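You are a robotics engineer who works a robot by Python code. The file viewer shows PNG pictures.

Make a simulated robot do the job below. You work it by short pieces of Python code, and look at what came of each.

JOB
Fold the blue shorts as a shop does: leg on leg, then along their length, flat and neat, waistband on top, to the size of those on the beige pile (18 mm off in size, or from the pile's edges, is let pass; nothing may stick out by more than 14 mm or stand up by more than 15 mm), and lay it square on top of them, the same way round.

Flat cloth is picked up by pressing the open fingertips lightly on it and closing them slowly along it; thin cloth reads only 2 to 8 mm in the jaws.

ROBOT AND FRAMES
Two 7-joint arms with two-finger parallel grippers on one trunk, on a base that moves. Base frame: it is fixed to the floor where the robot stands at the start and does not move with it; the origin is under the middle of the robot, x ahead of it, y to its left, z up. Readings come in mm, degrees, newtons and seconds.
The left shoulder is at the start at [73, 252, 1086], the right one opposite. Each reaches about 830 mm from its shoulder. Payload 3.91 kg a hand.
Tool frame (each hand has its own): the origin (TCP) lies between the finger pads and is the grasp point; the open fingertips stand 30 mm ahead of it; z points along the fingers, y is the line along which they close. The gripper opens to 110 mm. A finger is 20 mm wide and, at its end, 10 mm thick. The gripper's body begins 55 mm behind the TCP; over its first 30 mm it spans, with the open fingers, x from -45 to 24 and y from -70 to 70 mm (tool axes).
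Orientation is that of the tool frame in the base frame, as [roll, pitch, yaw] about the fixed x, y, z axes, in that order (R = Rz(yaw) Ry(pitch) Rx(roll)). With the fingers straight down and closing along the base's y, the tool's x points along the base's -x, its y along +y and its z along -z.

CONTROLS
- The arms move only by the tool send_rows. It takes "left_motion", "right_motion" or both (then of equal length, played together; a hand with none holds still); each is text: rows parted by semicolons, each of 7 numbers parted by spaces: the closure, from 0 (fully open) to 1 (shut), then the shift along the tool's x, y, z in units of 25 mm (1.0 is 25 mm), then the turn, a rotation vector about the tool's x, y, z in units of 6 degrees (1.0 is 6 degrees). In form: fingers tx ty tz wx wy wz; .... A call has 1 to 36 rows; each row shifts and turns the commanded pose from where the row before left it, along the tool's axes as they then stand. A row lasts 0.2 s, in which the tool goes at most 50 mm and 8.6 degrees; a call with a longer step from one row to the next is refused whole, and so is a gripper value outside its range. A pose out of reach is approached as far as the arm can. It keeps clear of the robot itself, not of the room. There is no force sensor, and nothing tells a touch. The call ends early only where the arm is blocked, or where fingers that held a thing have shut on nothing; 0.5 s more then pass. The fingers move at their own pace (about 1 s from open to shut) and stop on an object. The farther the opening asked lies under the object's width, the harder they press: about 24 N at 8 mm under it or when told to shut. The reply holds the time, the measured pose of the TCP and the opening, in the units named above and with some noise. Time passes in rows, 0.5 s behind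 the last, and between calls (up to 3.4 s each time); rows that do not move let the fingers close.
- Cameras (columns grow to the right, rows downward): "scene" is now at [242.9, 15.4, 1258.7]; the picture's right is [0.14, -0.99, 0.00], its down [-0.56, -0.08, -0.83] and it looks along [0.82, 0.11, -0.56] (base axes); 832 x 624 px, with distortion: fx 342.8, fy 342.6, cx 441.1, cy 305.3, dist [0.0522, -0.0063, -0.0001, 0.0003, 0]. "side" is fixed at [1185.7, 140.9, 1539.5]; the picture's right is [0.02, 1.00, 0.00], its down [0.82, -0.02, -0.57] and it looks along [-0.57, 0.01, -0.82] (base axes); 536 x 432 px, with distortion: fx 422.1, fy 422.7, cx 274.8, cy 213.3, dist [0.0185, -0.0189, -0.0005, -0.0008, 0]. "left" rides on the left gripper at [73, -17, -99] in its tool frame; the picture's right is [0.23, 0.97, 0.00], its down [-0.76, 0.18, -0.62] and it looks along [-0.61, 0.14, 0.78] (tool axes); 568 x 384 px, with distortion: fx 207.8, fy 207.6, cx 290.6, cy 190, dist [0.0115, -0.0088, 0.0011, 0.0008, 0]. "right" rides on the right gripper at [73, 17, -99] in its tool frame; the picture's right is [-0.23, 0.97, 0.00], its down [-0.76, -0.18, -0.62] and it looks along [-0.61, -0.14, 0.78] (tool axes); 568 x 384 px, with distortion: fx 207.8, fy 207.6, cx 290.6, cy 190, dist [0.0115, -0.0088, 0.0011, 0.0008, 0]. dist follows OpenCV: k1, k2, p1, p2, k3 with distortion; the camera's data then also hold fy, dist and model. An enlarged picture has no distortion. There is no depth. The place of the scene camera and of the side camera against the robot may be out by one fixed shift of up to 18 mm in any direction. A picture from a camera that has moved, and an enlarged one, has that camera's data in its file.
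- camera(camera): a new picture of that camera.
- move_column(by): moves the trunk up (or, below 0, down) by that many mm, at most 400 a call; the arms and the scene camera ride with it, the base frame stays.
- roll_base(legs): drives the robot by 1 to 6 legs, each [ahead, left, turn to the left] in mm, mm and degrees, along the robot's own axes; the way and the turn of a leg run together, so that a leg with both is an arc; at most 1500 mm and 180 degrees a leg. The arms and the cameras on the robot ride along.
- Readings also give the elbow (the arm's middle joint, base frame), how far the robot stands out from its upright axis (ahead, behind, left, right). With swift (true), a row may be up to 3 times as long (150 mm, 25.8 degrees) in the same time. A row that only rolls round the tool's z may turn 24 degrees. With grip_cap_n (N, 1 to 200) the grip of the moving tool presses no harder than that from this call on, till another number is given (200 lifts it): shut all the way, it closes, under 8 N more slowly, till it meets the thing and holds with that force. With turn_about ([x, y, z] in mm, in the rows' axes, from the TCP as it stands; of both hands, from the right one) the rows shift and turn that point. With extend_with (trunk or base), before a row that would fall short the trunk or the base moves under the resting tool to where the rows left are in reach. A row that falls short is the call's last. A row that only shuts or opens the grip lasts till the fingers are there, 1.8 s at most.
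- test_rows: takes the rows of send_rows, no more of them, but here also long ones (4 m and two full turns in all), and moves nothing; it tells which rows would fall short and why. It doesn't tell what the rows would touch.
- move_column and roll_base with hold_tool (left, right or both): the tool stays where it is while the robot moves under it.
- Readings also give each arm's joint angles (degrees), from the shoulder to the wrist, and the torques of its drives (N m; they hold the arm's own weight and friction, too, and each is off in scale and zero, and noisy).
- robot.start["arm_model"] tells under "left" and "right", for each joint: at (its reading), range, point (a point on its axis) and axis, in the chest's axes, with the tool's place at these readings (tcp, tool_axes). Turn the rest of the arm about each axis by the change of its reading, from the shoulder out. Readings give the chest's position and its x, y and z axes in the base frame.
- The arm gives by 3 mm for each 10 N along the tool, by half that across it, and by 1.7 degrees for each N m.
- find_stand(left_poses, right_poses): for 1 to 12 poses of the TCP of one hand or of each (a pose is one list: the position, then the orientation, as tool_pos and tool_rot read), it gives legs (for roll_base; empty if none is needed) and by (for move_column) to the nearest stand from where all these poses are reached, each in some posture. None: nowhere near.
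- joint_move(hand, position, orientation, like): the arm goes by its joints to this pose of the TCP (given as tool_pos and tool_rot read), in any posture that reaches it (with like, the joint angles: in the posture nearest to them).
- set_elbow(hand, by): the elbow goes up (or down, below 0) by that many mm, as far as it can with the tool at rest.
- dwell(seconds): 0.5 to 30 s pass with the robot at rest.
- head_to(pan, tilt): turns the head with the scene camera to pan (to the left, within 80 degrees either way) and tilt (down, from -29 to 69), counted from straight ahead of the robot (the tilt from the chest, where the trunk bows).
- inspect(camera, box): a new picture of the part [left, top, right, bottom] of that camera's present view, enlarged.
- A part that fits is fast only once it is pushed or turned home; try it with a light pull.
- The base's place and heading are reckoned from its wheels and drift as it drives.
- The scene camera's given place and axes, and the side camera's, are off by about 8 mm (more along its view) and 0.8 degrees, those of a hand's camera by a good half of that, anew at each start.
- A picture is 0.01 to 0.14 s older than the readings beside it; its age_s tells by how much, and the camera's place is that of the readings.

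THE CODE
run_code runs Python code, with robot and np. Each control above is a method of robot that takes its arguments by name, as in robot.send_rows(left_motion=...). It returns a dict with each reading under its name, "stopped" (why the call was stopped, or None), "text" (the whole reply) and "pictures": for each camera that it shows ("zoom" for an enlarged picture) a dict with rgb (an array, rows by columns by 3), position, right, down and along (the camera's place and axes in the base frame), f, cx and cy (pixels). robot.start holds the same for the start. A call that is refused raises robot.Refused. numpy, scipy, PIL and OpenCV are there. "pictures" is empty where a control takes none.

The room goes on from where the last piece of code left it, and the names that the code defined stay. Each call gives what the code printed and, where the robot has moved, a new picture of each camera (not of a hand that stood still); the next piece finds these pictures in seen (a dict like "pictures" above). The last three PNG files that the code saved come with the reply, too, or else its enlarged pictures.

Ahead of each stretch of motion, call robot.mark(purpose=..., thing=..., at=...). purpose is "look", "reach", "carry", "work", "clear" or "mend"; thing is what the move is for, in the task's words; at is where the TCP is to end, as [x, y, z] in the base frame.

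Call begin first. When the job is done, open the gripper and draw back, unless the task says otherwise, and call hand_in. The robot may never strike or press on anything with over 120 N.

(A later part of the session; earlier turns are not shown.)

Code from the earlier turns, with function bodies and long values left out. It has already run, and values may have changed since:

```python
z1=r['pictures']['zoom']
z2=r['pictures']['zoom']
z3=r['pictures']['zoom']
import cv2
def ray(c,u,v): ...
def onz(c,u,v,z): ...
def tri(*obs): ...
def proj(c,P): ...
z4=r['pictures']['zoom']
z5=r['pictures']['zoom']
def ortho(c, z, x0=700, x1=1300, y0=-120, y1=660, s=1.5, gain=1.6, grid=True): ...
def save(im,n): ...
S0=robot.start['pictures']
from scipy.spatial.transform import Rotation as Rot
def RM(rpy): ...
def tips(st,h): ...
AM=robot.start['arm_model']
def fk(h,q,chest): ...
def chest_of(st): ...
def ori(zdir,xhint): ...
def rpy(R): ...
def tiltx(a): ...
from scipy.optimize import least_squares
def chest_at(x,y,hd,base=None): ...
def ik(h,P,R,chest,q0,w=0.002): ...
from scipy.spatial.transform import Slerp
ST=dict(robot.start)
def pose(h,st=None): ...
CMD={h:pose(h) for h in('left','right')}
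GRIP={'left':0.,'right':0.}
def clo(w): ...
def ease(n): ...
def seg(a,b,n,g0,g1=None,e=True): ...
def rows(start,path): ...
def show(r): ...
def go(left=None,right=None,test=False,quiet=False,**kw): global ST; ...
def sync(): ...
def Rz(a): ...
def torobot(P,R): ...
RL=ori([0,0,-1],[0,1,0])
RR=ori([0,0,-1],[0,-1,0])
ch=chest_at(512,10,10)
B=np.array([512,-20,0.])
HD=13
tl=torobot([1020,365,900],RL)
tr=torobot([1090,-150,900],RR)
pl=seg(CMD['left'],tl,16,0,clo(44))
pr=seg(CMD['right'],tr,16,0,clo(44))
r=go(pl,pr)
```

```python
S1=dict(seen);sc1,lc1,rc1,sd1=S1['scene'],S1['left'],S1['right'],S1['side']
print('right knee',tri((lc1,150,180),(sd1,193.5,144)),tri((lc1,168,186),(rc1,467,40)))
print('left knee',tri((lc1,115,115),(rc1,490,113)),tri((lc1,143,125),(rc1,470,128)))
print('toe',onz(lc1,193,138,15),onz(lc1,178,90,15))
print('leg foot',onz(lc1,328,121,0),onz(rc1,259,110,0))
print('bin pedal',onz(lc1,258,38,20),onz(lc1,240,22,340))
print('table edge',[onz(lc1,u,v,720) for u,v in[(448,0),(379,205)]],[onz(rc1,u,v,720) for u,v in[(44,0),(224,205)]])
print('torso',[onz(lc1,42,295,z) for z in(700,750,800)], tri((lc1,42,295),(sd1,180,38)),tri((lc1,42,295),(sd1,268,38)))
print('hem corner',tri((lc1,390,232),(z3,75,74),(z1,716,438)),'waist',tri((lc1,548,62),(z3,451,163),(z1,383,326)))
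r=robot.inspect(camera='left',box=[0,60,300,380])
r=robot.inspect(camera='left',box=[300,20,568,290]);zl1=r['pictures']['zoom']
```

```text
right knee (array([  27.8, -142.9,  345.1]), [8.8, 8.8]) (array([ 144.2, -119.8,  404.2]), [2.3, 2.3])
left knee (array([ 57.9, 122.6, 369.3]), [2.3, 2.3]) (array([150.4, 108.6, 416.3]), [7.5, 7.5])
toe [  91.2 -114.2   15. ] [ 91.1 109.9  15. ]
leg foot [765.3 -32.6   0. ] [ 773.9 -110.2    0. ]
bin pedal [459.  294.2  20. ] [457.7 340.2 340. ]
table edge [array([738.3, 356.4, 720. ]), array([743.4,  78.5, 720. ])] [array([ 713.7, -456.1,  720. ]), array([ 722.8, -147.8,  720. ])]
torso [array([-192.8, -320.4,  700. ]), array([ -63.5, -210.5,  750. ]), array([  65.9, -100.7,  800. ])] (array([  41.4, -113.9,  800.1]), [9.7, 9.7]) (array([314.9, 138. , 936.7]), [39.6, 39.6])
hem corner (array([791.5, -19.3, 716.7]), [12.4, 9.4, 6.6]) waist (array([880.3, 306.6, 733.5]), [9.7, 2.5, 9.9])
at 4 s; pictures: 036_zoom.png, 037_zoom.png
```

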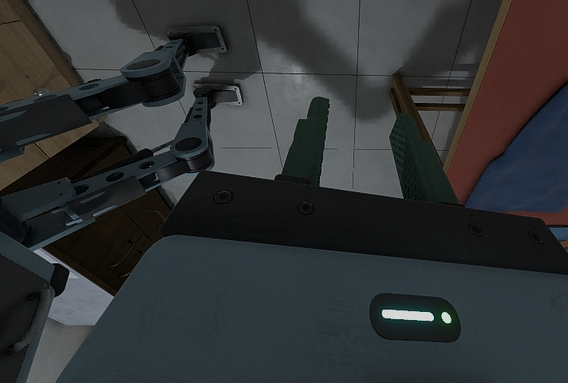

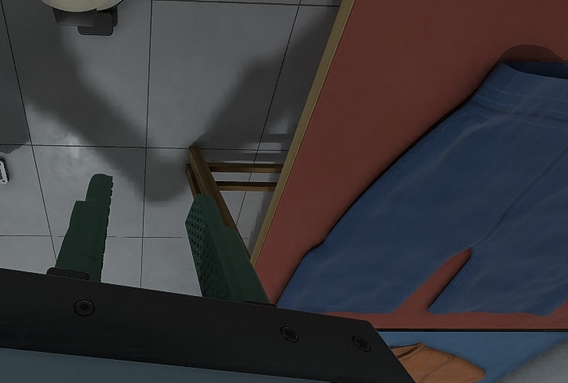

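```python
robot.mark(purpose='reach',thing='blue shorts',at=[1125,-190,900])
r=robot.roll_base(legs=[[546,-105,12.3]]);ST=r;print(r['stopped'])
r=robot.head_to(pan=18,tilt=60);ST=r;sync();show(r)
```

```text
stopped in leg 1: the robot was blocked (the scanner: something stands in the base's way); the commanded pose is now the measured one
stopped None
time_s 12.5
left_tool_pos [996.0, 320.1, 900.1]
left_tool_rot [179.9, 0.1, 87.7]
left_grip_width 42.9
left_elbow [723.0, 461.0, 1123.0]
left_joint angles [130.2, 41.4, -103.8, 86.2, 97.7, -82.9, -59.5]
left_joint torques [18.84, 0.67, 9.17, -2.56, -0.21, 0.06, -0.1]
right_tool_pos [1045.2, -198.5, 900.2]
right_tool_rot [-180.0, -0.1, -92.4]
right_grip_width 42.9
right_elbow [875.1, -454.0, 1062.1]
right_joint angles [113.9, 47.5, -80.0, 99.4, 86.1, -95.7, -25.5]
right_joint torques [18.88, 2.1, 9.21, 1.47, -0.02, 0.13, -0.32]
robot x, y, heading [476.3, -44.6, 10.6]
chest position [527.9, -34.4, 1096.5]
stands out [640.0, 310.0, 530.0, 550.0]
at 12 s; pictures: scene, right, left, side
```

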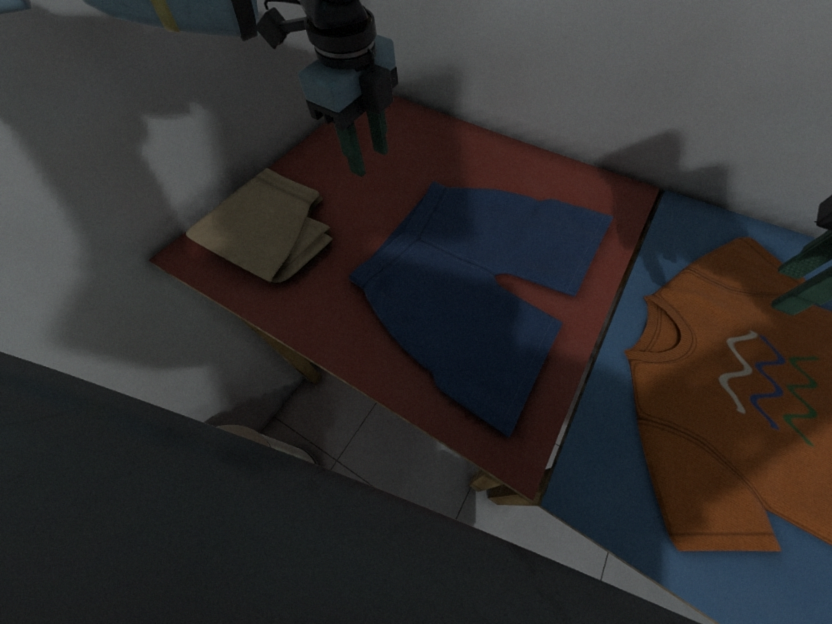

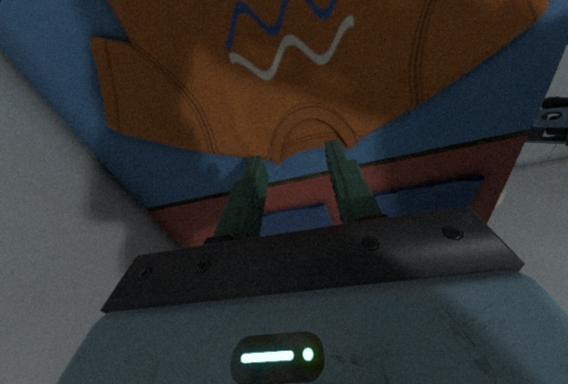

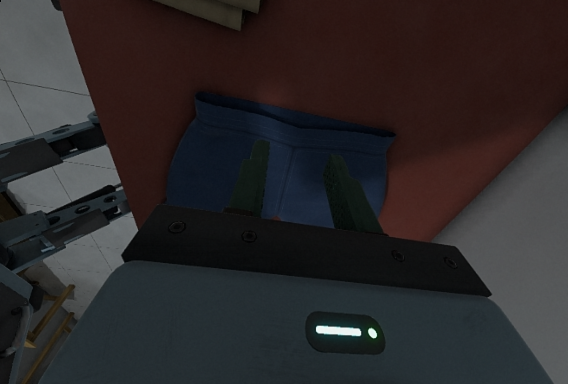

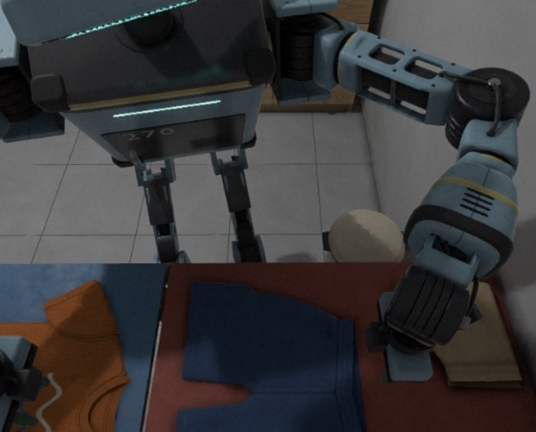

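```python
S2=dict(seen)
print({k:v for k,v in S2['scene'].items() if k!='rgb'})
r=robot.inspect(camera='left',box=[170,60,420,230]);zl2=r['pictures']['zoom']
r=robot.inspect(camera='scene',box=[300,160,680,445]);zs2=r['pictures']['zoom']
r=robot.inspect(camera='scene',box=[175,160,345,290]);zs2p=r['pictures']['zoom']
for tl_ in(0,5,10):
    a=robot.find_stand(left_poses=[[1125,288,750]+rpy(ori(tiltx(tl_),[0,1,0]))],right_poses=[[1215,-10,750]+rpy(ori(tiltx(tl_),[0,-1,0]))]);print(tl_,a['legs'],a['by'])
print(robot.test_rows(right_motion=rows(CMD['right'],[(np.array([1215,-10,750.]),RR,.6)]))['text'])
print(robot.test_rows(left_motion=rows(CMD['left'],[(np.array([1125,288,750.]),RL,.6)]))['text'])
```

```text
{'position': array([ 673.4,   18.8, 1214.4]), 'right': array([ 0.5, -0.9,  0. ]), 'down': array([-0.8, -0.4, -0.5]), 'along': array([ 0.4,  0.2, -0.9]), 'f': 342.8, 'cx': 441.1, 'cy': 305.3, 'fy': 342.6, 'dist': array([ 0.1, -0. , -0. ,  0. ,  0. ]), 'model': 'radial', 'age_s': 0.05}
0 None None
5 None None
10 [] -300.0
right hand would fall short: row 1 (row 1: the arm is stretched; short by 59.0 mm and 0.0 degrees; the last pose is in reach with the trunk moved by -200.0 mm; with extend_with the robot looks for a place from which the rows are in reach)
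left hand would fall short: row 1 (row 1: the arm is stretched; short by 6.0 mm and 0.0 degrees; the last pose is in reach with the trunk moved by -50.0 mm; with extend_with the robot looks for a place from which the rows are in reach)
at 12 s; pictures: scene, side, 041_zoom.png, 042_zoom.png, 043_zoom.png
```

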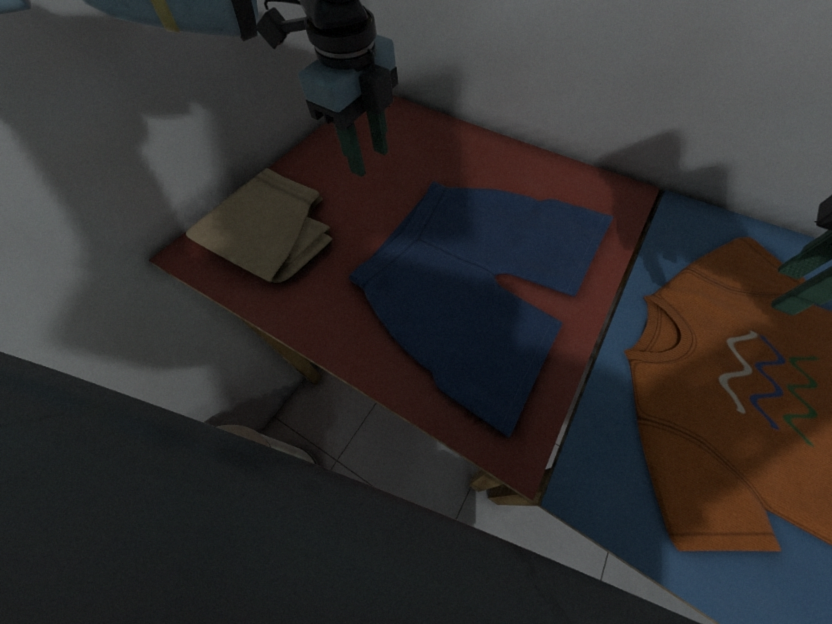

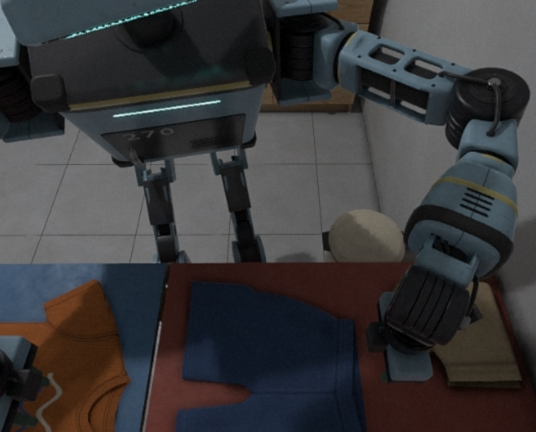

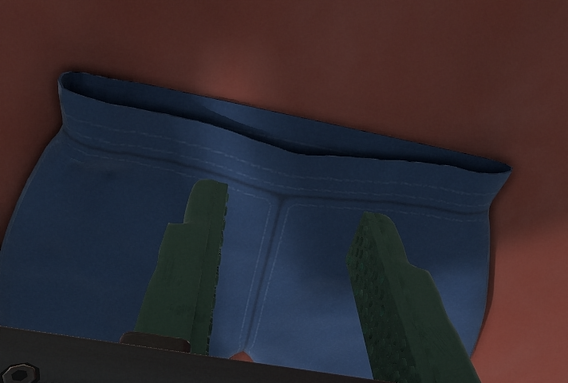

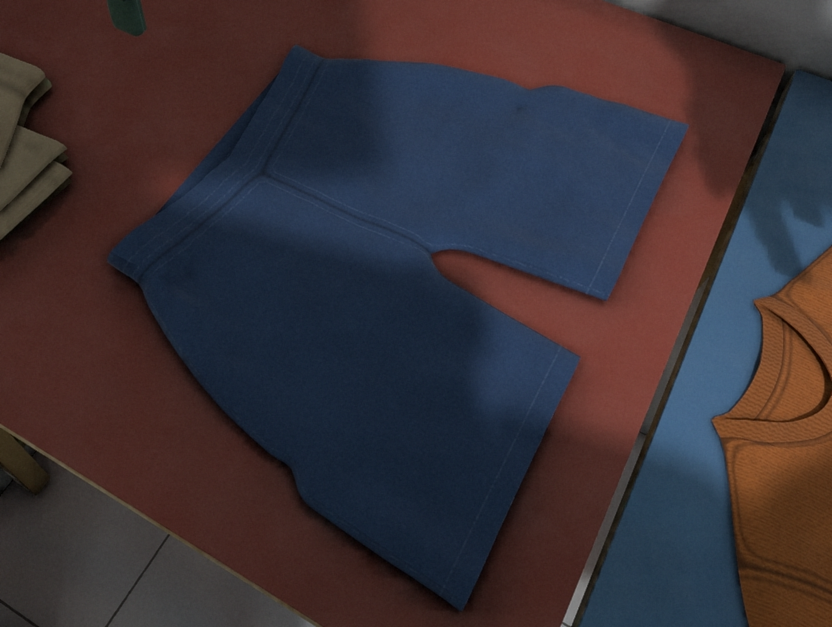

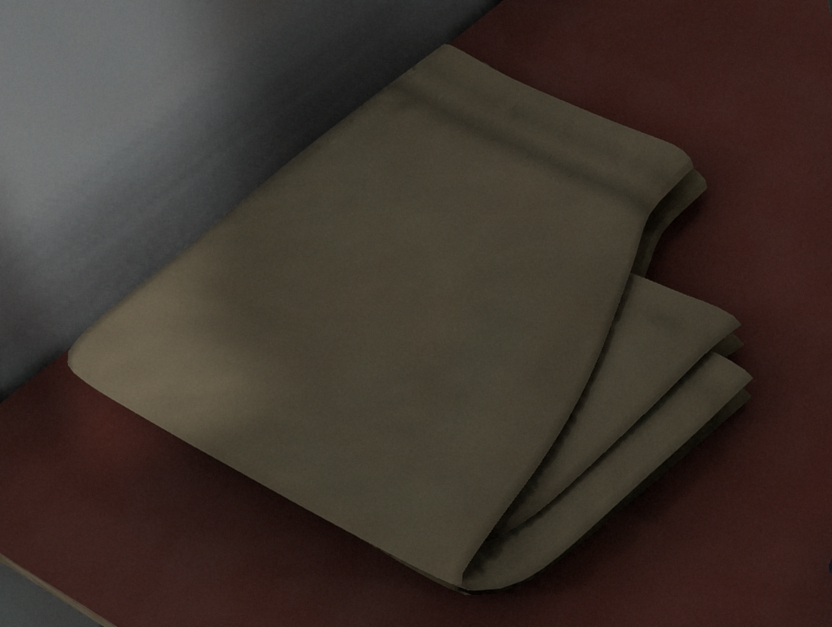

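```python
obs={
'hem_no':[(z5,733,579,'s0'),(z3,75,74,'sd'),(zs2,462,609,'s2'),(S2['right'],485,177,'r2')],
'hem_ni':[(z5,749,313,'s0'),(z3,52,300,'sd'),(zs2,579,357,'s2')],
'hem_fi':[(z5,754,256,'s0'),(z3,41,375,'sd'),(zs2,607,299,'s2'),(S2['right'],326,204,'r2')],
'hem_fo':[(z5,765,76,'s0'),(zs2,687,125,'s2')],
'crotch':[(z5,510,264,'s0'),(z3,213,335,'sd'),(zs2,431,254,'s2'),(zl2,242,351,'l2')],
'seam':[(z5,240,231,'s0'),(z3,407,333,'sd'),(zs2,266,175,'s2'),(zl2,279,195,'l2')],
'w_near':[(z5,62,356,'s0'),(z3,451,163,'sd'),(zs2,108,260,'s2'),(zl2,60,75,'l2')],
'w_far':[(z5,217,96,'s0'),(zs2,297,44,'s2'),(zl2,511,168,'l2')],
'p_wo':[(z4,339,137,'s0'),(z2,467,347,'sd'),(zs2p,447,44,'s2')],
'p_wi':[(z4,627,166,'s0'),(z2,254,350,'sd'),(zs2p,692,164,'s2')],
'p_h1':[(z4,728,264,'s0'),(z2,134,266,'sd'),(zs2p,741,324,'s2')],
'p_h2':[(z4,757,298,'s0'),(z2,102,242,'sd'),(zs2p,753,378,'s2')],
'p_h2b':[(z4,749,327,'s0'),(z2,105,250,'sd'),(zs2p,750,397,'s2')],
'p_wib':[(z4,634,196,'s0'),(z2,254,363,'sd'),(zs2p,707,184,'s2')],
'p_fc':[(z4,549,482,'s0'),(z2,106,70,'sd'),(zs2p,463,582,'s2')],
't_nl':[(z1,4,394,'s0'),(z2,375,6,'sd'),(S2['scene'],149,260,'s2')],
't_nr':[(z1,780,499,'s0'),(z3,25,33,'sd'),(S2['scene'],531,498,'s2')],
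't_fr':[(z1,775,157,'s0'),(zs2,784,63,'s2')],
't_fl':[(z1,302,121,'s0'),(S2['scene'],397,96,'s2')],
}
def corr(c,d):
    R=Rot.from_rotvec(np.radians(d[3:])).as_matrix();c=dict(c)
    c['position']=np.array(c['position'])+d[:3]
    for k in('right','down','along'): c[k]=R@np.array(c[k])
    return c
def bundle(obs,sig,extra=None):
    names=list(obs);gs=list(sig)
    P0=np.array([tri(*[o[:3] for o in obs[n]])[0] for n in names])
    def f(x):
        D={g:x[6*i:6*i+6] for i,g in enumerate(gs)};P=x[6*len(gs):].reshape(-1,3);res=[]
        for n,p in zip(names,P):
            for c,u,v,g in obs[n]:
                res+=list((proj(corr(c,D[g]),p)[0]-[u,v])/(1.0+c['f']/800))
        for g in gs: res+=list(D[g]/np.array([sig[g][0]]*3+[sig[g][1]]*3))
        Pd=dict(zip(names,P))
        if extra: res+=extra(Pd)
        return np.array(res)
    s=least_squares(f,np.r_[np.zeros(6*len(gs)),P0.ravel()],loss='soft_l1')
    return {g:s.x[6*i:6*i+6] for i,g in enumerate(gs)},dict(zip(names,s.x[6*len(gs):].reshape(-1,3))),s
def ex(P):
    zt=[P[k][2] for k in('t_nl','t_nr','t_fr','t_fl')];zh=[P[k][2] for k in('hem_no','hem_ni','hem_fi','hem_fo')]
    return [(z-np.mean(zt))/1 for z in zt]+[(z-np.mean(zh))/1.5 for z in zh]
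D,PT,s=bundle(obs,{'s0':(14,1.0),'sd':(14,1.0),'s2':(10,.7),'l2':(4,.4),'r2':(4,.4)},ex)
print(D,s.cost)
for k,v in PT.items(): print(k,v)
```

```text
{'s0': array([11.1,  8.3, -8.3, -0.6,  0.2,  0.3]), 'sd': array([-10.3,   0.7,  -1.8,   0.2,  -0.3,  -0.4]), 's2': array([  0.3,   7.5, -16.1,  -0.3,  -0.2,   0.4]), 'l2': array([-0.5,  1. ,  7.3,  0. , -0. , -0.1]), 'r2': array([ 0.4, -3.3, -1.5, -0.2, -0.1,  0.1])} 32.74716896757355
hem_no [784.3 -15.8 728.6]
hem_ni [977.6 -20.2 727.5]
hem_fi [1032.1  -22.5  727.6]
hem_fo [1231.7  -26.9  728.1]
crotch [1007.8  106.6  724.5]
seam [1011.3  256.4  725.9]
w_near [879.7 309.2 734.9]
w_far [1148.3  304.5  732.4]
p_wo [1005.2  591.3  745.3]
p_wi [1001.   462.5  744.7]
p_h1 [947.4 398.7 740.8]
p_h2 [930.7 381.1 738.3]
p_h2b [931.2 387.1 723.9]
p_wib [1006.   465.7  728.3]
p_fc [812.2 405.4 743.5]
t_nl [753.7 627.8 718.4]
t_nr [735.9 -67.5 718.4]
t_fr [1361.5  -84.7  718.3]
t_fl [1359.8  593.3  718.3]
at 12 s; pictures: none, as the robot has not moved
```

```python
print(CMD['left'][0],CMD['right'][0])
robot.mark(purpose='reach',thing='blue shorts',at=[1045,-198,900])
r=robot.move_column(by=-140,hold_tool='both');ST=r;sync();show(r);print(r['chest axes'],r['trunk travel left (down, up)'])
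print(robot.test_rows(right_motion=rows(CMD['right'],[(np.array([1202,-6,746.]),RR,.6)]))['text'])
print(robot.test_rows(left_motion=rows(CMD['left'],[(np.array([1122,288,746.]),RL,.6)]))['text'])
```

```text
[996.  320.1 900.1] [1045.2 -198.5  900.2]
stopped None
time_s 15.3
left_tool_pos [996.0, 320.2, 900.6]
left_tool_rot [179.9, -0.1, 87.8]
left_grip_width 42.9
left_elbow [729.8, 468.0, 1040.8]
left_joint angles [148.4, 42.8, -96.3, 87.9, 104.3, -97.9, -57.7]
left_joint torques [17.2, -0.36, 9.73, -3.28, -0.27, 0.17, -0.09]
right_tool_pos [1045.1, -198.8, 900.6]
right_tool_rot [-180.0, 0.0, -92.4]
right_grip_width 42.9
right_elbow [900.9, -447.1, 978.1]
right_joint angles [131.8, 46.9, -70.9, 100.4, 96.7, -110.8, -21.7]
right_joint torques [17.71, 1.05, 8.09, 0.36, -0.04, 0.19, -0.29]
robot x, y, heading [476.2, -44.6, 10.6]
chest position [554.1, -29.3, 965.7]
stands out [640.0, 320.0, 530.0, 550.0]
[[0.7713, 0.1461, -0.6195], [-0.1861, 0.9825, 0.0], [0.6087, 0.1153, 0.785]] [-210.0, 304.0]
every row is in reach
every row is in reach
at 15 s; pictures: scene, side
```

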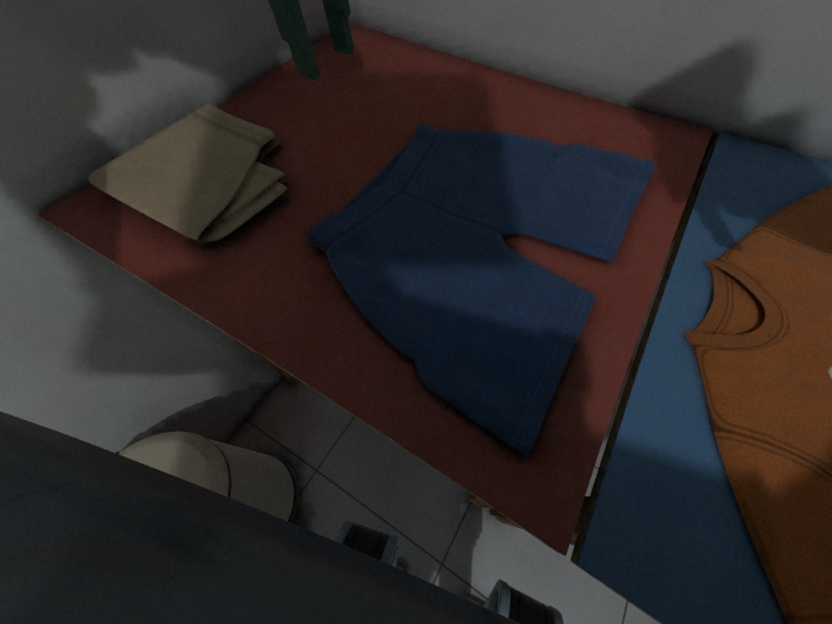

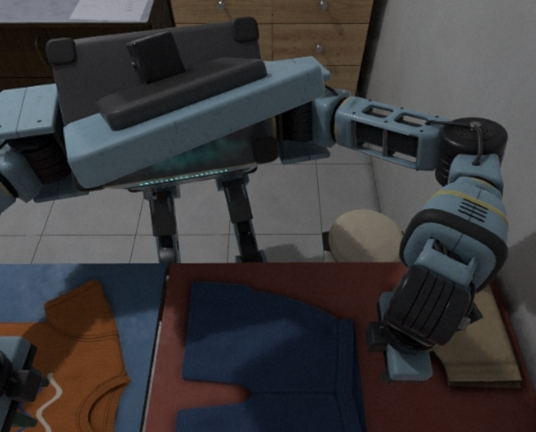

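```python
for x in(1210,1216,1222,1230):
    print(x,robot.test_rows(right_motion=rows(CMD['right'],[(np.array([x,-8,746.]),RR,.6)]))['text'][:140])
g=clo(44)
tl=(np.array([1126,288,795.]),RL);tr=(np.array([1208,-8,795.]),RR)
pl=seg(CMD['left'],tl,10,g);pr=seg(CMD['right'],tr,10,g)
t=go(pl,pr,test=True)
if 'every row' in t['text']:
    robot.mark(purpose='reach',thing='blue shorts',at=list(tr[0]))
    r=go(pl,pr);show(r)
```

```text
1210 right hand would fall short: row 1 (row 1: the arm is stretched; short by 10.0 mm and 0.0 degrees; the last pose is in reach with the trunk 
1216 right hand would fall short: row 1 (row 1: the arm is stretched; short by 16.0 mm and 0.0 degrees; the last pose is in reach with the trunk 
1222 right hand would fall short: row 1 (row 1: the arm is stretched; short by 23.0 mm and 0.0 degrees; the last pose is in reach with the trunk 
1230 right hand would fall short: row 1 (row 1: the arm is stretched; short by 32.0 mm and 0.0 degrees; the last pose is in reach with the trunk 
right hand would fall short: row 10 (row 10: the arm is stretched; short by 7.0 mm and 0.0 degrees; the last pose is in reach with the trunk moved by -50.0 mm; with extend_with the robot looks for a place from which the rows are in reach)
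at 15 s; pictures: scene, side
```

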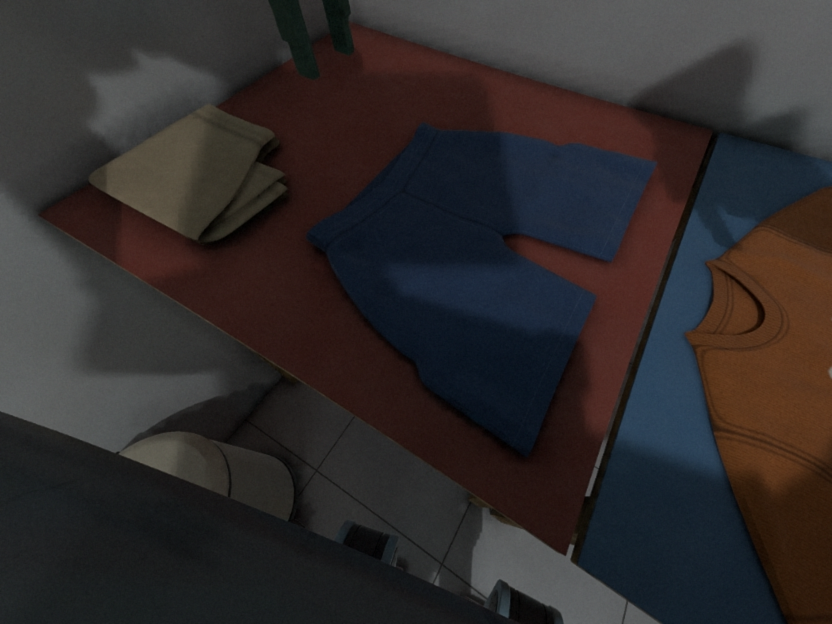

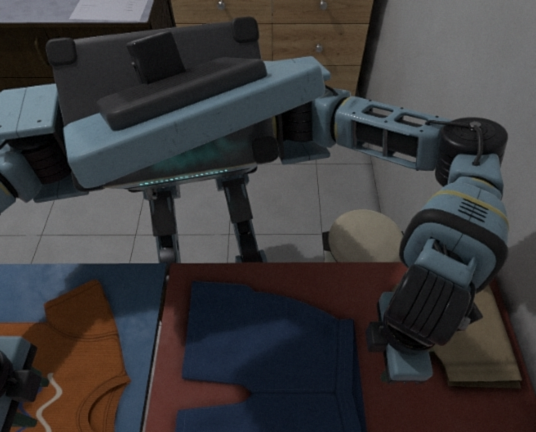

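```python
robot.mark(purpose='reach',thing='blue shorts',at=[1208,-8,795])
r=robot.roll_base(legs=[[0,10,4.5]]);ST=r;sync();print(r['stopped'],r['robot x, y, heading'],r['left_elbow'])
for x in(1216,1224,1232):
    print(x,robot.test_rows(right_motion=rows(CMD['right'],[(np.array([x,-8,746.]),RR,.6)]))['text'][:110])
for x in(1130,1140):
    print(x,robot.test_rows(left_motion=rows(CMD['left'],[(np.array([x,288,746.]),RL,.6)]))['text'][:110])
pl=seg(CMD['left'],tl,10,g);pr=seg(CMD['right'],tr,10,g)
t=go(pl,pr,test=True)
if 'every row' in t['text']:
    r=go(pl,pr);show(r)
```

```text
None [472.4, -37.1, 15.1] [687.0, 497.2, 1040.9]
1216 every row is in reach
1224 every row is in reach
1232 right hand would fall short: row 1 (row 1: the arm is stretched; short by 6.0 mm and 0.0 degrees; the last pos
1130 every row is in reach
1140 every row is in reach
every row is in reach
left pos [1126.   288.6  794.1] err [ 0.   0.6 -0.9] ang [-0.   0.3  0.2] w 42.9 elbow [820.1, 324.0, 977.2]
right pos [1208.2   -7.2  794.8] err [ 0.2  0.8 -0.2] ang [0.2 0.1 0.2] w 42.9 elbow [960.0, -189.9, 964.0]
stopped None
stopped None
time_s 18.7
left_tool_pos [1126.0, 288.6, 794.1]
left_tool_rot [-179.7, 0.0, 90.2]
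left_grip_width 42.9
left_elbow [820.1, 324.0, 977.2]
left_joint angles [132.9, 5.4, -96.5, 32.9, 97.7, -90.9, -77.7]
left_joint torques [23.27, 2.45, 5.12, -2.07, -0.38, 0.27, -0.07]
right_tool_pos [1208.2, -7.2, 794.8]
right_tool_rot [179.9, 0.2, -89.8]
right_grip_width 42.9
right_elbow [960.0, -189.9, 964.0]
right_joint angles [129.8, 9.7, -85.3, 36.3, 87.1, -94.1, -48.3]
right_joint torques [26.15, 1.78, 4.93, 1.65, -0.13, 0.27, -0.23]
robot x, y, heading [472.4, -37.1, 15.1]
chest position [550.3, -12.9, 965.6]
stands out [780.0, 320.0, 320.0, 350.0]
at 19 s; pictures: scene, right, left, side
```

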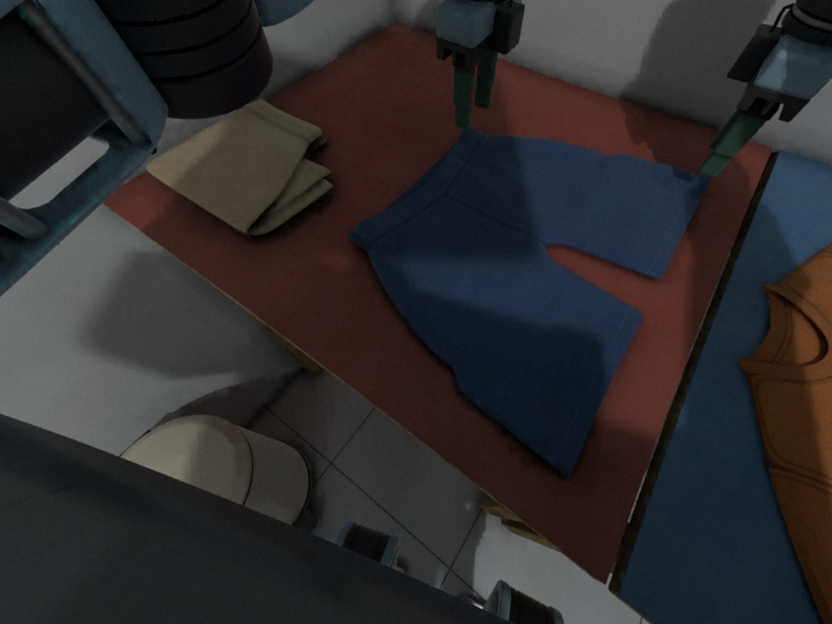

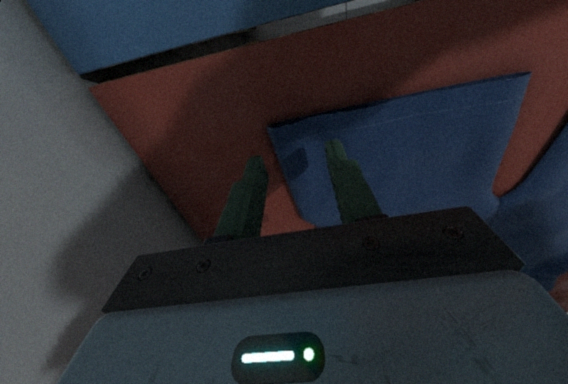

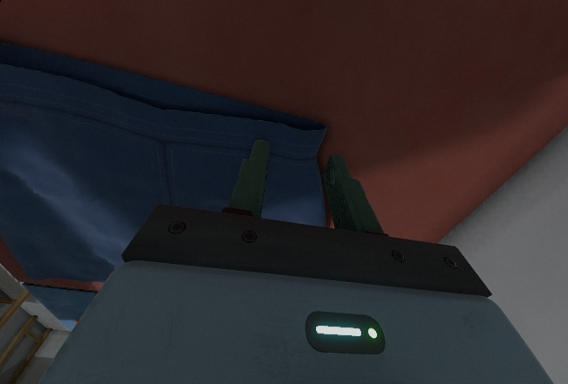

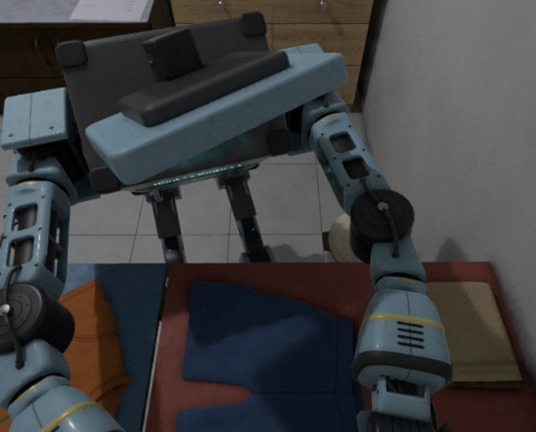

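```python
S3=dict(seen)
zr3=robot.inspect(camera='right',box=[220,90,380,200])['pictures']['zoom']
zl3=robot.inspect(camera='left',box=[220,90,380,200])['pictures']['zoom']
zr3b=robot.inspect(camera='right',box=[230,20,568,250])['pictures']['zoom']
def mark(c,P,im=None,gain=2.2):
    im=np.clip(c['rgb']*gain,0,255).astype(np.uint8) if im is None else im
    for u,v in proj(c,P): cv2.circle(im,(int(round(u)),int(round(v))),2,(255,255,0),-1)
    return im
def tipbox(h,st=None):
    st=st or ST;p,R=pose(h,st);w=st[h+'_grip_width']
    return np.array([p+R@np.array([x,s*(w/2+d),30]) for s in(-1,1) for x in(-10,10) for d in(0,10)])
save(mark(zr3,tipbox('right')),'a.png');save(mark(zl3,tipbox('left')),'b.png');save(mark(zr3b,tipbox('right')),'c.png')
```

```text
at 19 s; pictures: a.png, b.png, c.png
```

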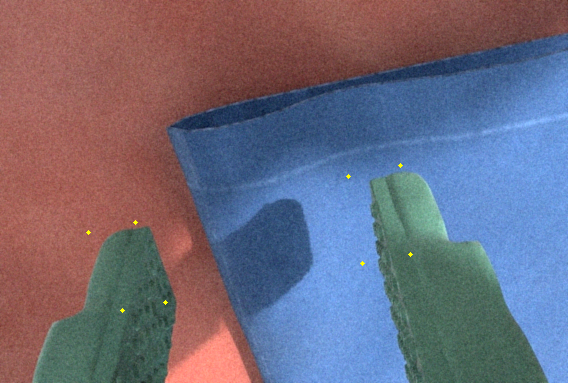

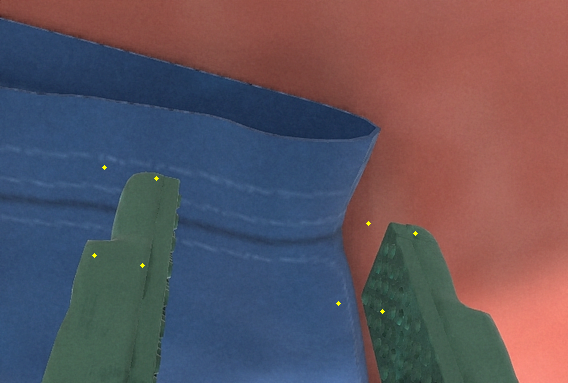

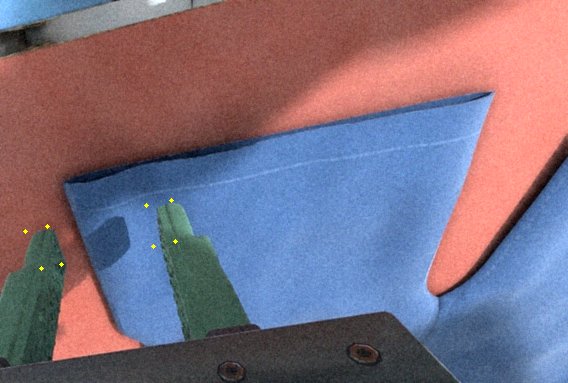

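```python
def cam_apply(c,mount=None,drift=None,off=None):
    c=dict(c);A=np.stack([c['right'],c['down'],c['along']],1).astype(float);p=np.array(c['position'],float)
    if mount is not None:
        p=p+A@mount[:3];A=A@Rot.from_rotvec(np.radians(mount[3:])).as_matrix()
    if off is not None:
        p=p+off[:3];A=Rot.from_rotvec(np.radians(off[3:])).as_matrix()@A
    if drift is not None:
        R=Rz(drift[2]);o=np.array([1000,150,0.]);p=o+R@(p-o)+[drift[0],drift[1],0];A=R@A
    c['position']=p;c['right'],c['down'],c['along']=A.T
    return c
# observation: (camera, u, v, mount group, view name, stand)
V={'s0':('scene',0),'sd':('side',None),'s2':('scene',2),'l2':('left',2),'r2':('right',2),'s3':('scene',None),'l3':('left',None),'r3':('right',None),'l1':('left',0)}
O={k:list(v) for k,v in obs.items()}
sc3=S3['scene']
O['hem_fo']+=[(zr3,169,128,'r3')];O['hem_fi']+=[(zr3b,494,93,'r3'),(sc3,660,279,'s3')]
O['crotch']+=[(zr3b,439,297,'r3'),(sc3,546,245,'s3')]
O['w_far']+=[(zl3,381,128,'l3'),(sc3,468,128,'s3')];O['seam']+=[(S3['left'],163,141,'l3'),(sc3,446,194,'s3')]
O['hem_no']+=[(sc3,567,476,'s3')];O['hem_ni']+=[(sc3,643,314,'s3')];O['w_near']+=[(sc3,350,233,'s3')]
O['t_fr']+=[(S3['right'],91,87,'r3'),(sc3,771,152,'s3')];O['t_nr']+=[(sc3,606,583,'s3')]
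O['p_h2']+=[(sc3,333,186,'s3')];O['p_h1']+=[(sc3,330,171,'s3')];O['p_wo']+=[(sc3,260,99,'s3')]
def tp(h,st,s,x): 
    p,R=pose(h,st);return p+R@np.array([x,s*(st[h+'_grip_width']/2+.3),30])
ST3=dict(ST)
FT=[(zr3,149,227,tp('right',ST3,-1,9),'right'),(zr3,175,297,tp('right',ST3,-1,-9),'right'),(zr3,371,180,tp('right',ST3,1,9),'right'),
    (zl3,180,180,tp('left',ST3,-1,9),'left'),(zl3,390,223,tp('left',ST3,1,9),'left'),(zl3,362,298,tp('left',ST3,1,-9),'left'),
    (S0['right'],218,165,tp('right',robot.start,-1,9),'right'),(S0['right'],376,131,tp('right',robot.start,1,9),'right'),
    (S0['left'],220,131,tp('left',robot.start,-1,9),'left'),(S0['left'],370,163,tp('left',robot.start,1,9),'left')]
for c,u,v,P,h in FT: print(h,proj(c,P)[0],u,v)
def bundle2(O,V,FT,extra,P0=None):
    names=list(O);ms=['scene','side','left','right'];vs=[v for v in V if V[v][0]!='side'];ss=sorted({s for m,s in V.values() if s is not None})
    sg=np.r_[[10]*3,[.7]*3,[10]*3,[.7]*3,[3.5]*3,[.4]*3,[3.5]*3,[.4]*3,np.tile([2,2,2,.2,.2,.2],len(vs)),np.tile([6,6,.6],len(ss))]
    n0=len(sg)
    def unpack(x):
        M={m:x[6*i:6*i+6] for i,m in enumerate(ms)};W={v:x[24+6*i:30+6*i] for i,v in enumerate(vs)};k=24+6*len(vs)
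        Dd={s:x[k+3*i:k+3*i+3] for i,s in enumerate(ss)};return M,W,Dd,dict(zip(names,x[n0:].reshape(-1,3)))
    def f(x):
        M,W,Dd,P=unpack(x);res=[];cache={}
        for n in names:
            for c,u,v,g in O[n]:
                key=(id(c),g)
                if key not in cache: cache[key]=cam_apply(c,M[V[g][0]],Dd.get(V[g][1]),W.get(g))
                res+=list((proj(cache[key],P[n])[0]-[u,v])/(1.0+c['f']/800))
        for c,u,v,Pp,h in FT: res+=list((proj(cam_apply(c,M[h]),Pp)[0]-[u,v])/(1+c['f']/500))
        return np.r_[res,x[:n0]/sg,extra(P)]
    Pi=np.array([tri(*[o[:3] for o in O[n]])[0] for n in names])
    s=least_squares(f,np.r_[np.zeros(n0),Pi.ravel()],loss='soft_l1',f_scale=1.5,max_nfev=40)
    return unpack(s.x)+(s.cost,)
M,W,Dd,PT,cost=bundle2(O,V,FT,ex)
print(M,W,Dd,cost)
for k,v in PT.items(): print(k,v)
```

```text
right [135.5 226.3] 149 227
right [162.5 298.2] 175 297
right [350.3 180.7] 371 180
left [153.9 182.7] 180 180
left [367.6 227.9] 390 223
left [340.7 299.3] 362 298
right [213.4 164.8] 218 165
right [370.7 131.5] 376 131
left [210.2 131.1] 220 131
left [367.1 164.3] 370 163
{'scene': array([-7.2,  1.7, 22. , -0.2,  0. , -0.7]), 'side': array([ 4.8, -0.9, 13.5, -0.1,  0.2,  0.1]), 'left': array([-5.1,  1.3, -3.1,  0.1,  0.1, -0. ]), 'right': array([-3.2,  0.1,  1.1,  0.1,  0. , -0.1])} {'s0': array([0.3, 0.2, 0.2, 0. , 0.1, 0. ]), 's2': array([-0.6, -0.1,  0.2,  0. ,  0.1,  0. ]), 'l2': array([ 1.8,  0.5,  0.8,  0. , -0.1,  0.1]), 'r2': array([-0.8, -0.4, -0.7, -0. ,  0. ,  0. ]), 's3': array([ 0.4,  0.1, -0.7, -0. , -0.2,  0. ]), 'l3': array([-0.6,  0.2, -0.3,  0. ,  0. , -0. ]), 'r3': array([-0. , -0.8,  0.8, -0. ,  0. ,  0. ]), 'l1': array([ 0.,  0.,  0.,  0.,  0., -0.])} {0: array([2.8, 2. , 0.1]), 2: array([ 1.8,  0.2, -0. ])}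 55.6435193268611
hem_no [787.2 -11.9 728.2]
hem_ni [978.6 -16.1 726.9]
hem_fi [1033.4  -18.   726.5]
hem_fo [1228.   -21.7  728.1]
crotch [1008.6  109.8  724. ]
seam [1011.3  258.   725.9]
w_near [881.1 310.1 735.2]
w_far [1147.   305.9  731. ]
p_wo [1004.2  589.4  744.3]
p_wi [1000.4  461.9  744. ]
p_h1 [947.4 398.7 740.6]
p_h2 [931.1 381.3 737.7]
p_h2b [931.5 387.1 723.7]
p_wib [1005.3  465.1  727.8]
p_fc [813.7 405.  743.3]
t_nl [754.9 624.6 718.9]
t_nr [739.4 -64.3 718.9]
t_fr [1352.8  -79.1  718.8]
t_fl [1352.3  587.6  718.8]
at 19 s; pictures: none, as the robot has not moved
```

```python
def cal(c,name): return cam_apply(c,M[name])
print([onz(cal(zr3,'right'),u,v,726) for u,v in[(190,187),(215,260),(260,378)]])
print([onz(cal(zl3,'left'),u,v,z) for u,v,z in[(381,128,731),(360,185,729),(341,232,726),(360,320,725)]])
def force(h,st,ref):
    # tool force from change of joint torques
    q=np.array(st[h+'_joint angles']);ch=chest_of(st);P=fk(h,q,ch)[0]
    J=np.stack([(fk(h,q+np.eye(7)[i]*.1,ch)[0]-P)/1000/np.radians(.1) for i in range(7)],1)
    dt=np.array(st[h+'_joint torques'])-np.array(ref[h+'_joint torques'])
    return -np.linalg.lstsq(J.T,dt,rcond=0.05)[0]
RL1=ori(tiltx(-2.5),[0,1,0]);RR1=ori(tiltx(-2.5),[0,-1,0])
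GL=np.array([1127.,288,0]);GR=np.array([1211.,-4,0])
robot.mark(purpose='reach',thing='blue shorts',at=[1211,-4,748])
r0=go(seg(CMD['left'],(GL+[0,0,757],RL1),5,g),seg(CMD['right'],(GR+[0,0,757],RR1),5,g))
r1=go(seg(CMD['left'],(GL+[0,0,749],RL1),3,g),seg(CMD['right'],(GR+[0,0,749],RR1),3,g))
for h in('left','right'): print(h,r0[h+'_joint torques'],r1[h+'_joint torques'],force(h,r1,r0))
```

```text
[array([1227.6,   -4.7,  726. ]), array([1226.9,   17.4,  726. ]), array([1224.1,   61.1,  726. ])]
[array([1147.8,  305.5,  731. ]), array([1148.2,  289.7,  729. ]), array([1148.5,  274.2,  726. ]), array([1163.2,  247. ,  725. ])]
left pos [1126.6  288.3  756.8] err [-0.4  0.3 -0.2] ang [-0.3 -0.1  0.1] w 42.9 elbow [826.1, 303.1, 954.0]
right pos [1210.4   -4.1  757.1] err [-0.6 -0.1  0.1] ang [ 0.1 -0.3  0.1] w 42.9 elbow [954.0, -165.2, 946.0]
stopped None
left pos [1127.1  288.7  752.5] err [0.1 0.7 3.5] ang [-0.2 -0.4  0.1] w 42.9 elbow [827.0, 300.1, 951.0]
right pos [1210.5   -4.   753.3] err [-0.5  0.   4.3] ang [-0.1  0.1 -0. ] w 42.9 elbow [952.0, -156.0, 943.8]
stopped None
left [23.78, 1.83, 4.51, -1.75, -0.25, 0.11, -0.03] [19.62, 1.93, 4.23, -2.03, -0.21, 0.14, -0.14] [-0.4 -0.2  6.6]
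right [26.6, 1.12, 4.01, 1.08, -0.07, 0.2, -0.32] [21.87, 1.18, 2.71, 2.17, 0.17, 0.67, -0.41] [-0.6 -1.   7.9]
at 21 s; pictures: scene, right, left, side
```

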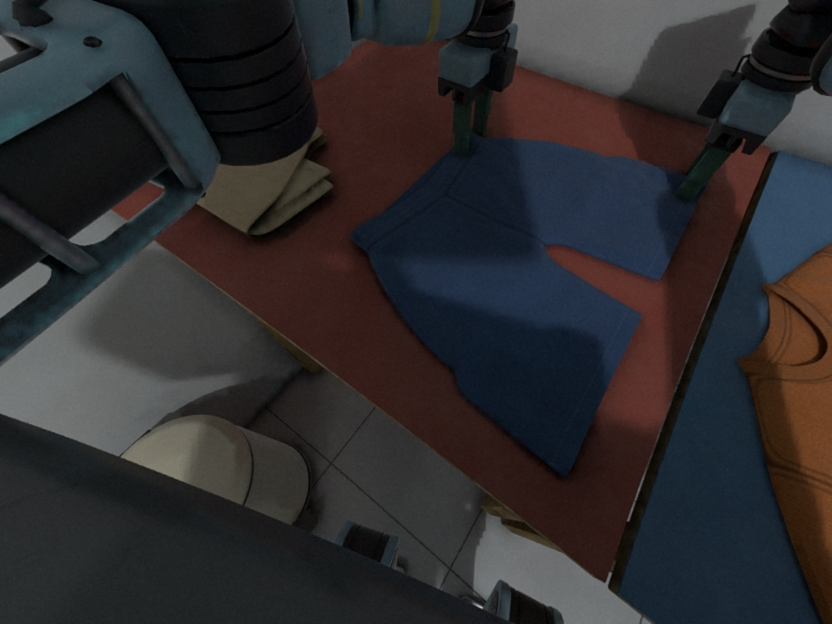

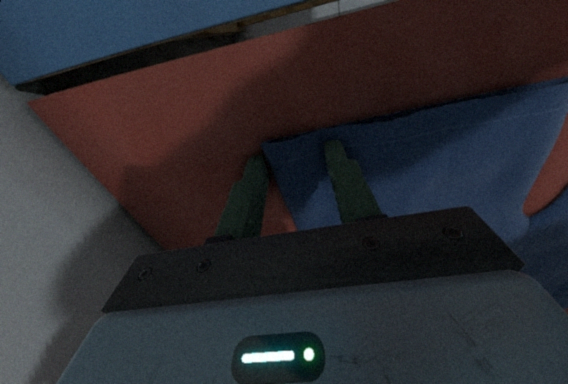

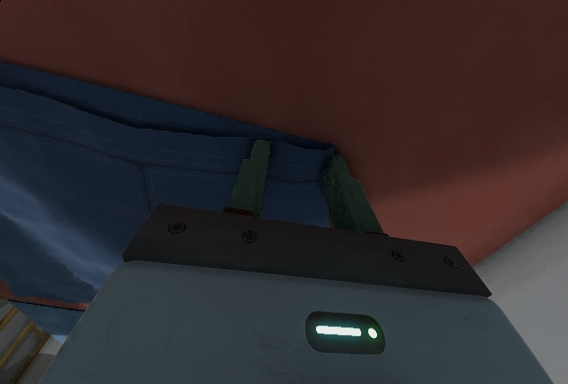

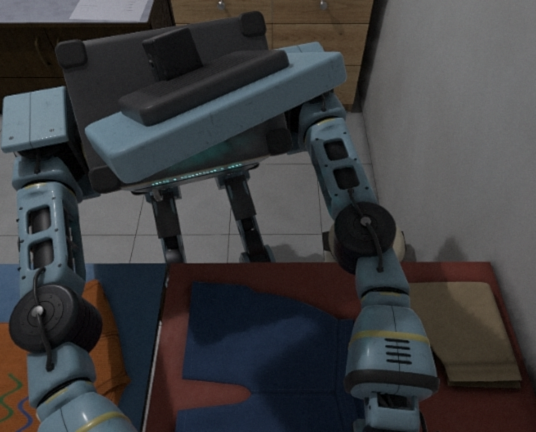

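```python
def bright(c,gain=2.2): return np.clip(c['rgb']*gain,0,255).astype(np.uint8)
def zoomh(box=[220,90,380,200],gain=2.2):
    out={}
    for h in('right','left'):
        out[h]=robot.inspect(camera=h,box=box)['pictures']['zoom']
    save(np.hstack([bright(out['right'],gain),bright(out['left'],gain)]),'hands.png');return out
z=zoomh()
```

```text
at 21 s; pictures: hands.png
```

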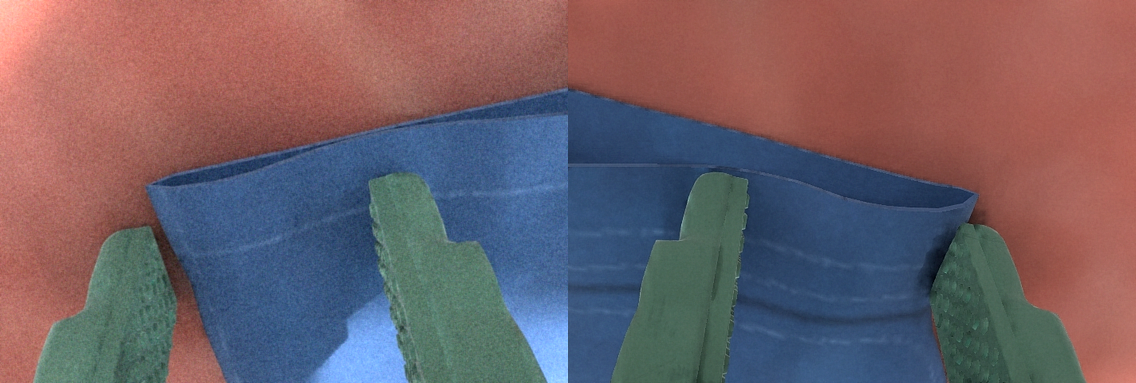

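```python
robot.mark(purpose='work',thing='blue shorts',at=[1197,-4,750])
def closepath(h,shift,n=9,hold=3):
    p,R=CMD[h];P=seg((p,R),(p+shift,R),n,GRIP[h],1.0,e=False)
    return P+[P[-1]]*hold
r=go(closepath('left',np.array([-13,0,1.])),closepath('right',np.array([-14,0,1.])))
z=zoomh()
```

```text
left pos [1115.2  288.   753.1] err [1.2 0.  3.1] ang [-0.4 -0.2 -0.1] w 7.6 elbow [818.7, 333.0, 960.1]
right pos [1196.5   -2.8  754. ] err [-0.5  1.2  4. ] ang [0.2 0.  0.2] w 4.2 elbow [960.0, -190.1, 940.2]
stopped None
at 24 s; pictures: scene, right, left, side, hands.png
```

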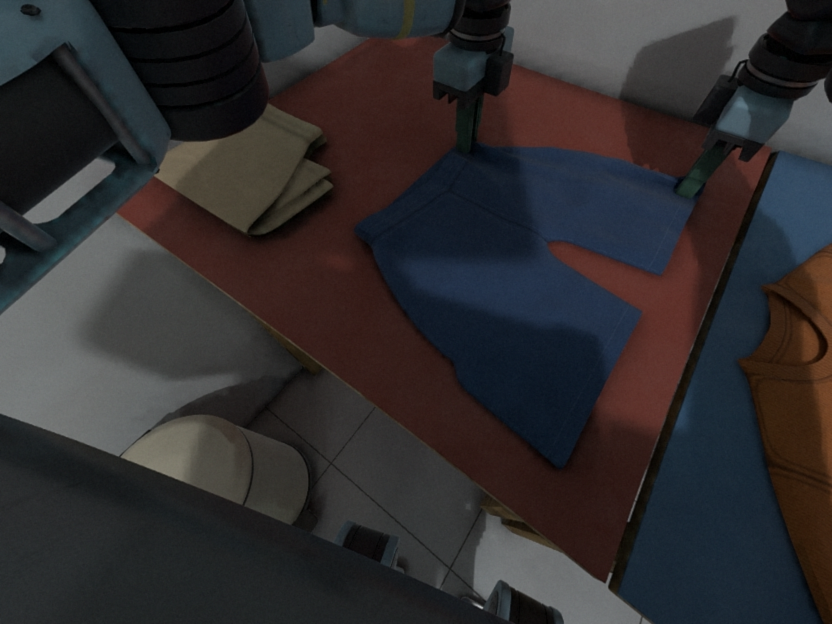

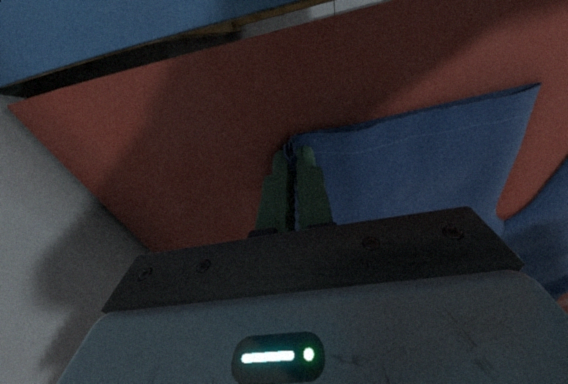

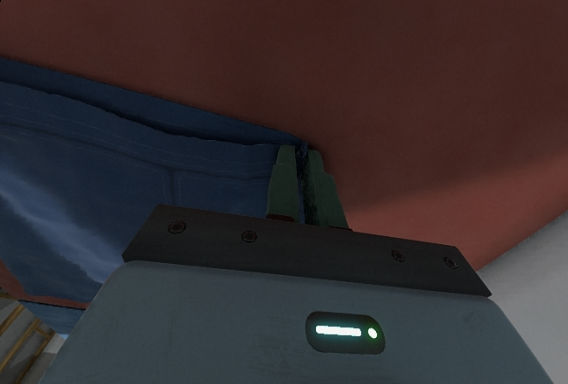

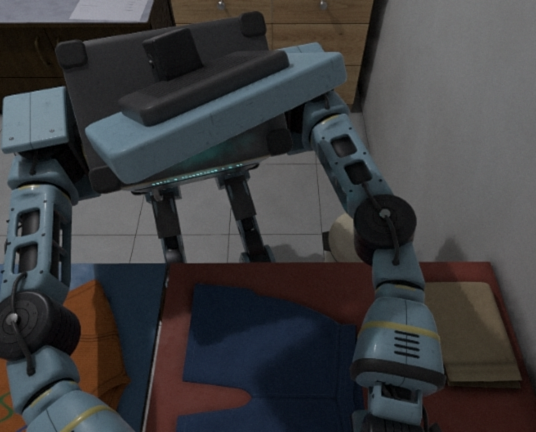

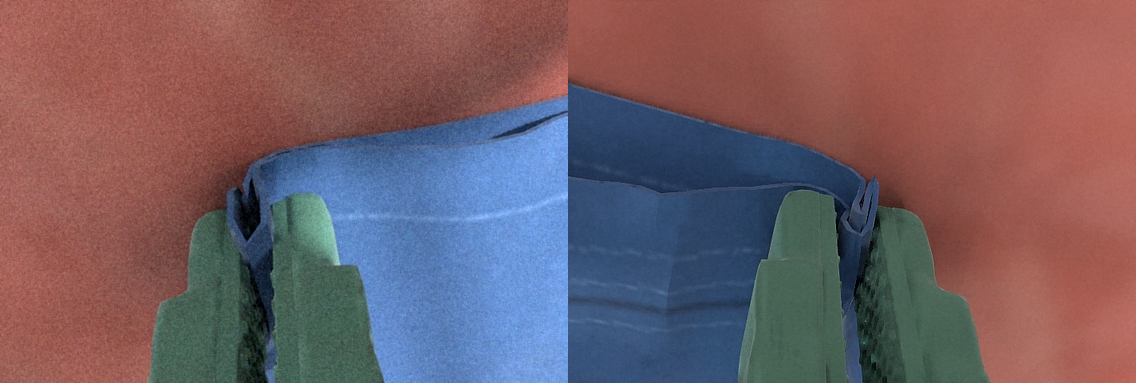

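```python
S4={k:robot.camera(camera=k)['pictures'][k] for k in('scene','side')}
c4=cal(S4['scene'],'scene')
print('near corners',onz(c4,562,467,728),onz(c4,642,311,727),onz(c4,356,229,735),'crotch',onz(c4,548,241,724),'seam',onz(c4,449,192,726))
def tippose(tip,tilt,xh):
    R=ori(tiltx(tilt),xh);return np.array(tip,float)-30*R[:,2],R
def arc(x0,x1,y0,y1,z0,z1,hgt,t0,t1,xh,ths,g):
    out=[]
    for th in ths:
        s=(1-np.cos(th))/2
        tip=[x0+(x1-x0)*s,y0+(y1-y0)*s,z0+(z1-z0)*s+hgt*np.sin(th)]
        out.append(tippose(tip,t0+(t1-t0)*th/np.pi,xh)+(g,))
    return out
ths=np.pi/2*ease(12)
AL=(1114,925,288,291,722,740,78,-2.5,35,[0,1,0]);AR=(1195,832,-3,4,722,738,148,-2.5,35,[0,-1,0])
pl=arc(*AL,ths,1.);pr=arc(*AR,ths,1.)
t=go(pl,pr,test=True)
if 'every row' in t['text']:
    robot.mark(purpose='work',thing='blue shorts',at=list(pr[-1][0]))
    r=go(pl,pr);show(r)
```

```text
near corners [789.   -5.8 728. ] [978.3 -14.4 727. ] [890.8 310.5 735. ] crotch [1014.8  110.5  724. ] seam [1016.3  257.3  726. ]
every row is in reach
left pos [1011.2  290.1  837.4] err [ 0.1  0.6 -0.4] ang [-0.   0.2  0.1] w 6.8 elbow [716.2, 480.0, 1017.2]
right pos [1004.1    0.7  906.6] err [-1.   0.2 -0.2] ang [0.  0.2 0. ] w 3.8 elbow [954.0, -301.1, 1025.8]
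stopped None
stopped None
time_s 26.5
left_tool_pos [1011.2, 290.1, 837.4]
left_tool_rot [164.0, 0.0, 90.1]
left_grip_width 6.8
left_elbow [716.2, 480.0, 1017.2]
left_joint angles [142.2, 37.8, -97.7, 97.5, 89.7, -78.0, -45.1]
left_joint torques [18.18, 0.54, 9.27, -2.58, -0.55, 0.32, -0.14]
right_tool_pos [1004.1, 0.7, 906.6]
right_tool_rot [-163.9, 0.0, -90.0]
right_grip_width 3.8
right_elbow [954.0, -301.1, 1025.8]
right_joint angles [141.1, 28.5, -81.5, 107.0, 89.0, -101.7, 2.9]
right_joint torques [19.17, 1.69, 8.11, -0.82, -0.19, 0.14, -0.23]
robot x, y, heading [472.4, -37.1, 15.1]
chest position [550.4, -12.9, 966.0]
stands out [650.0, 320.0, 500.0, 450.0]
at 27 s; pictures: scene, right, left, side
```

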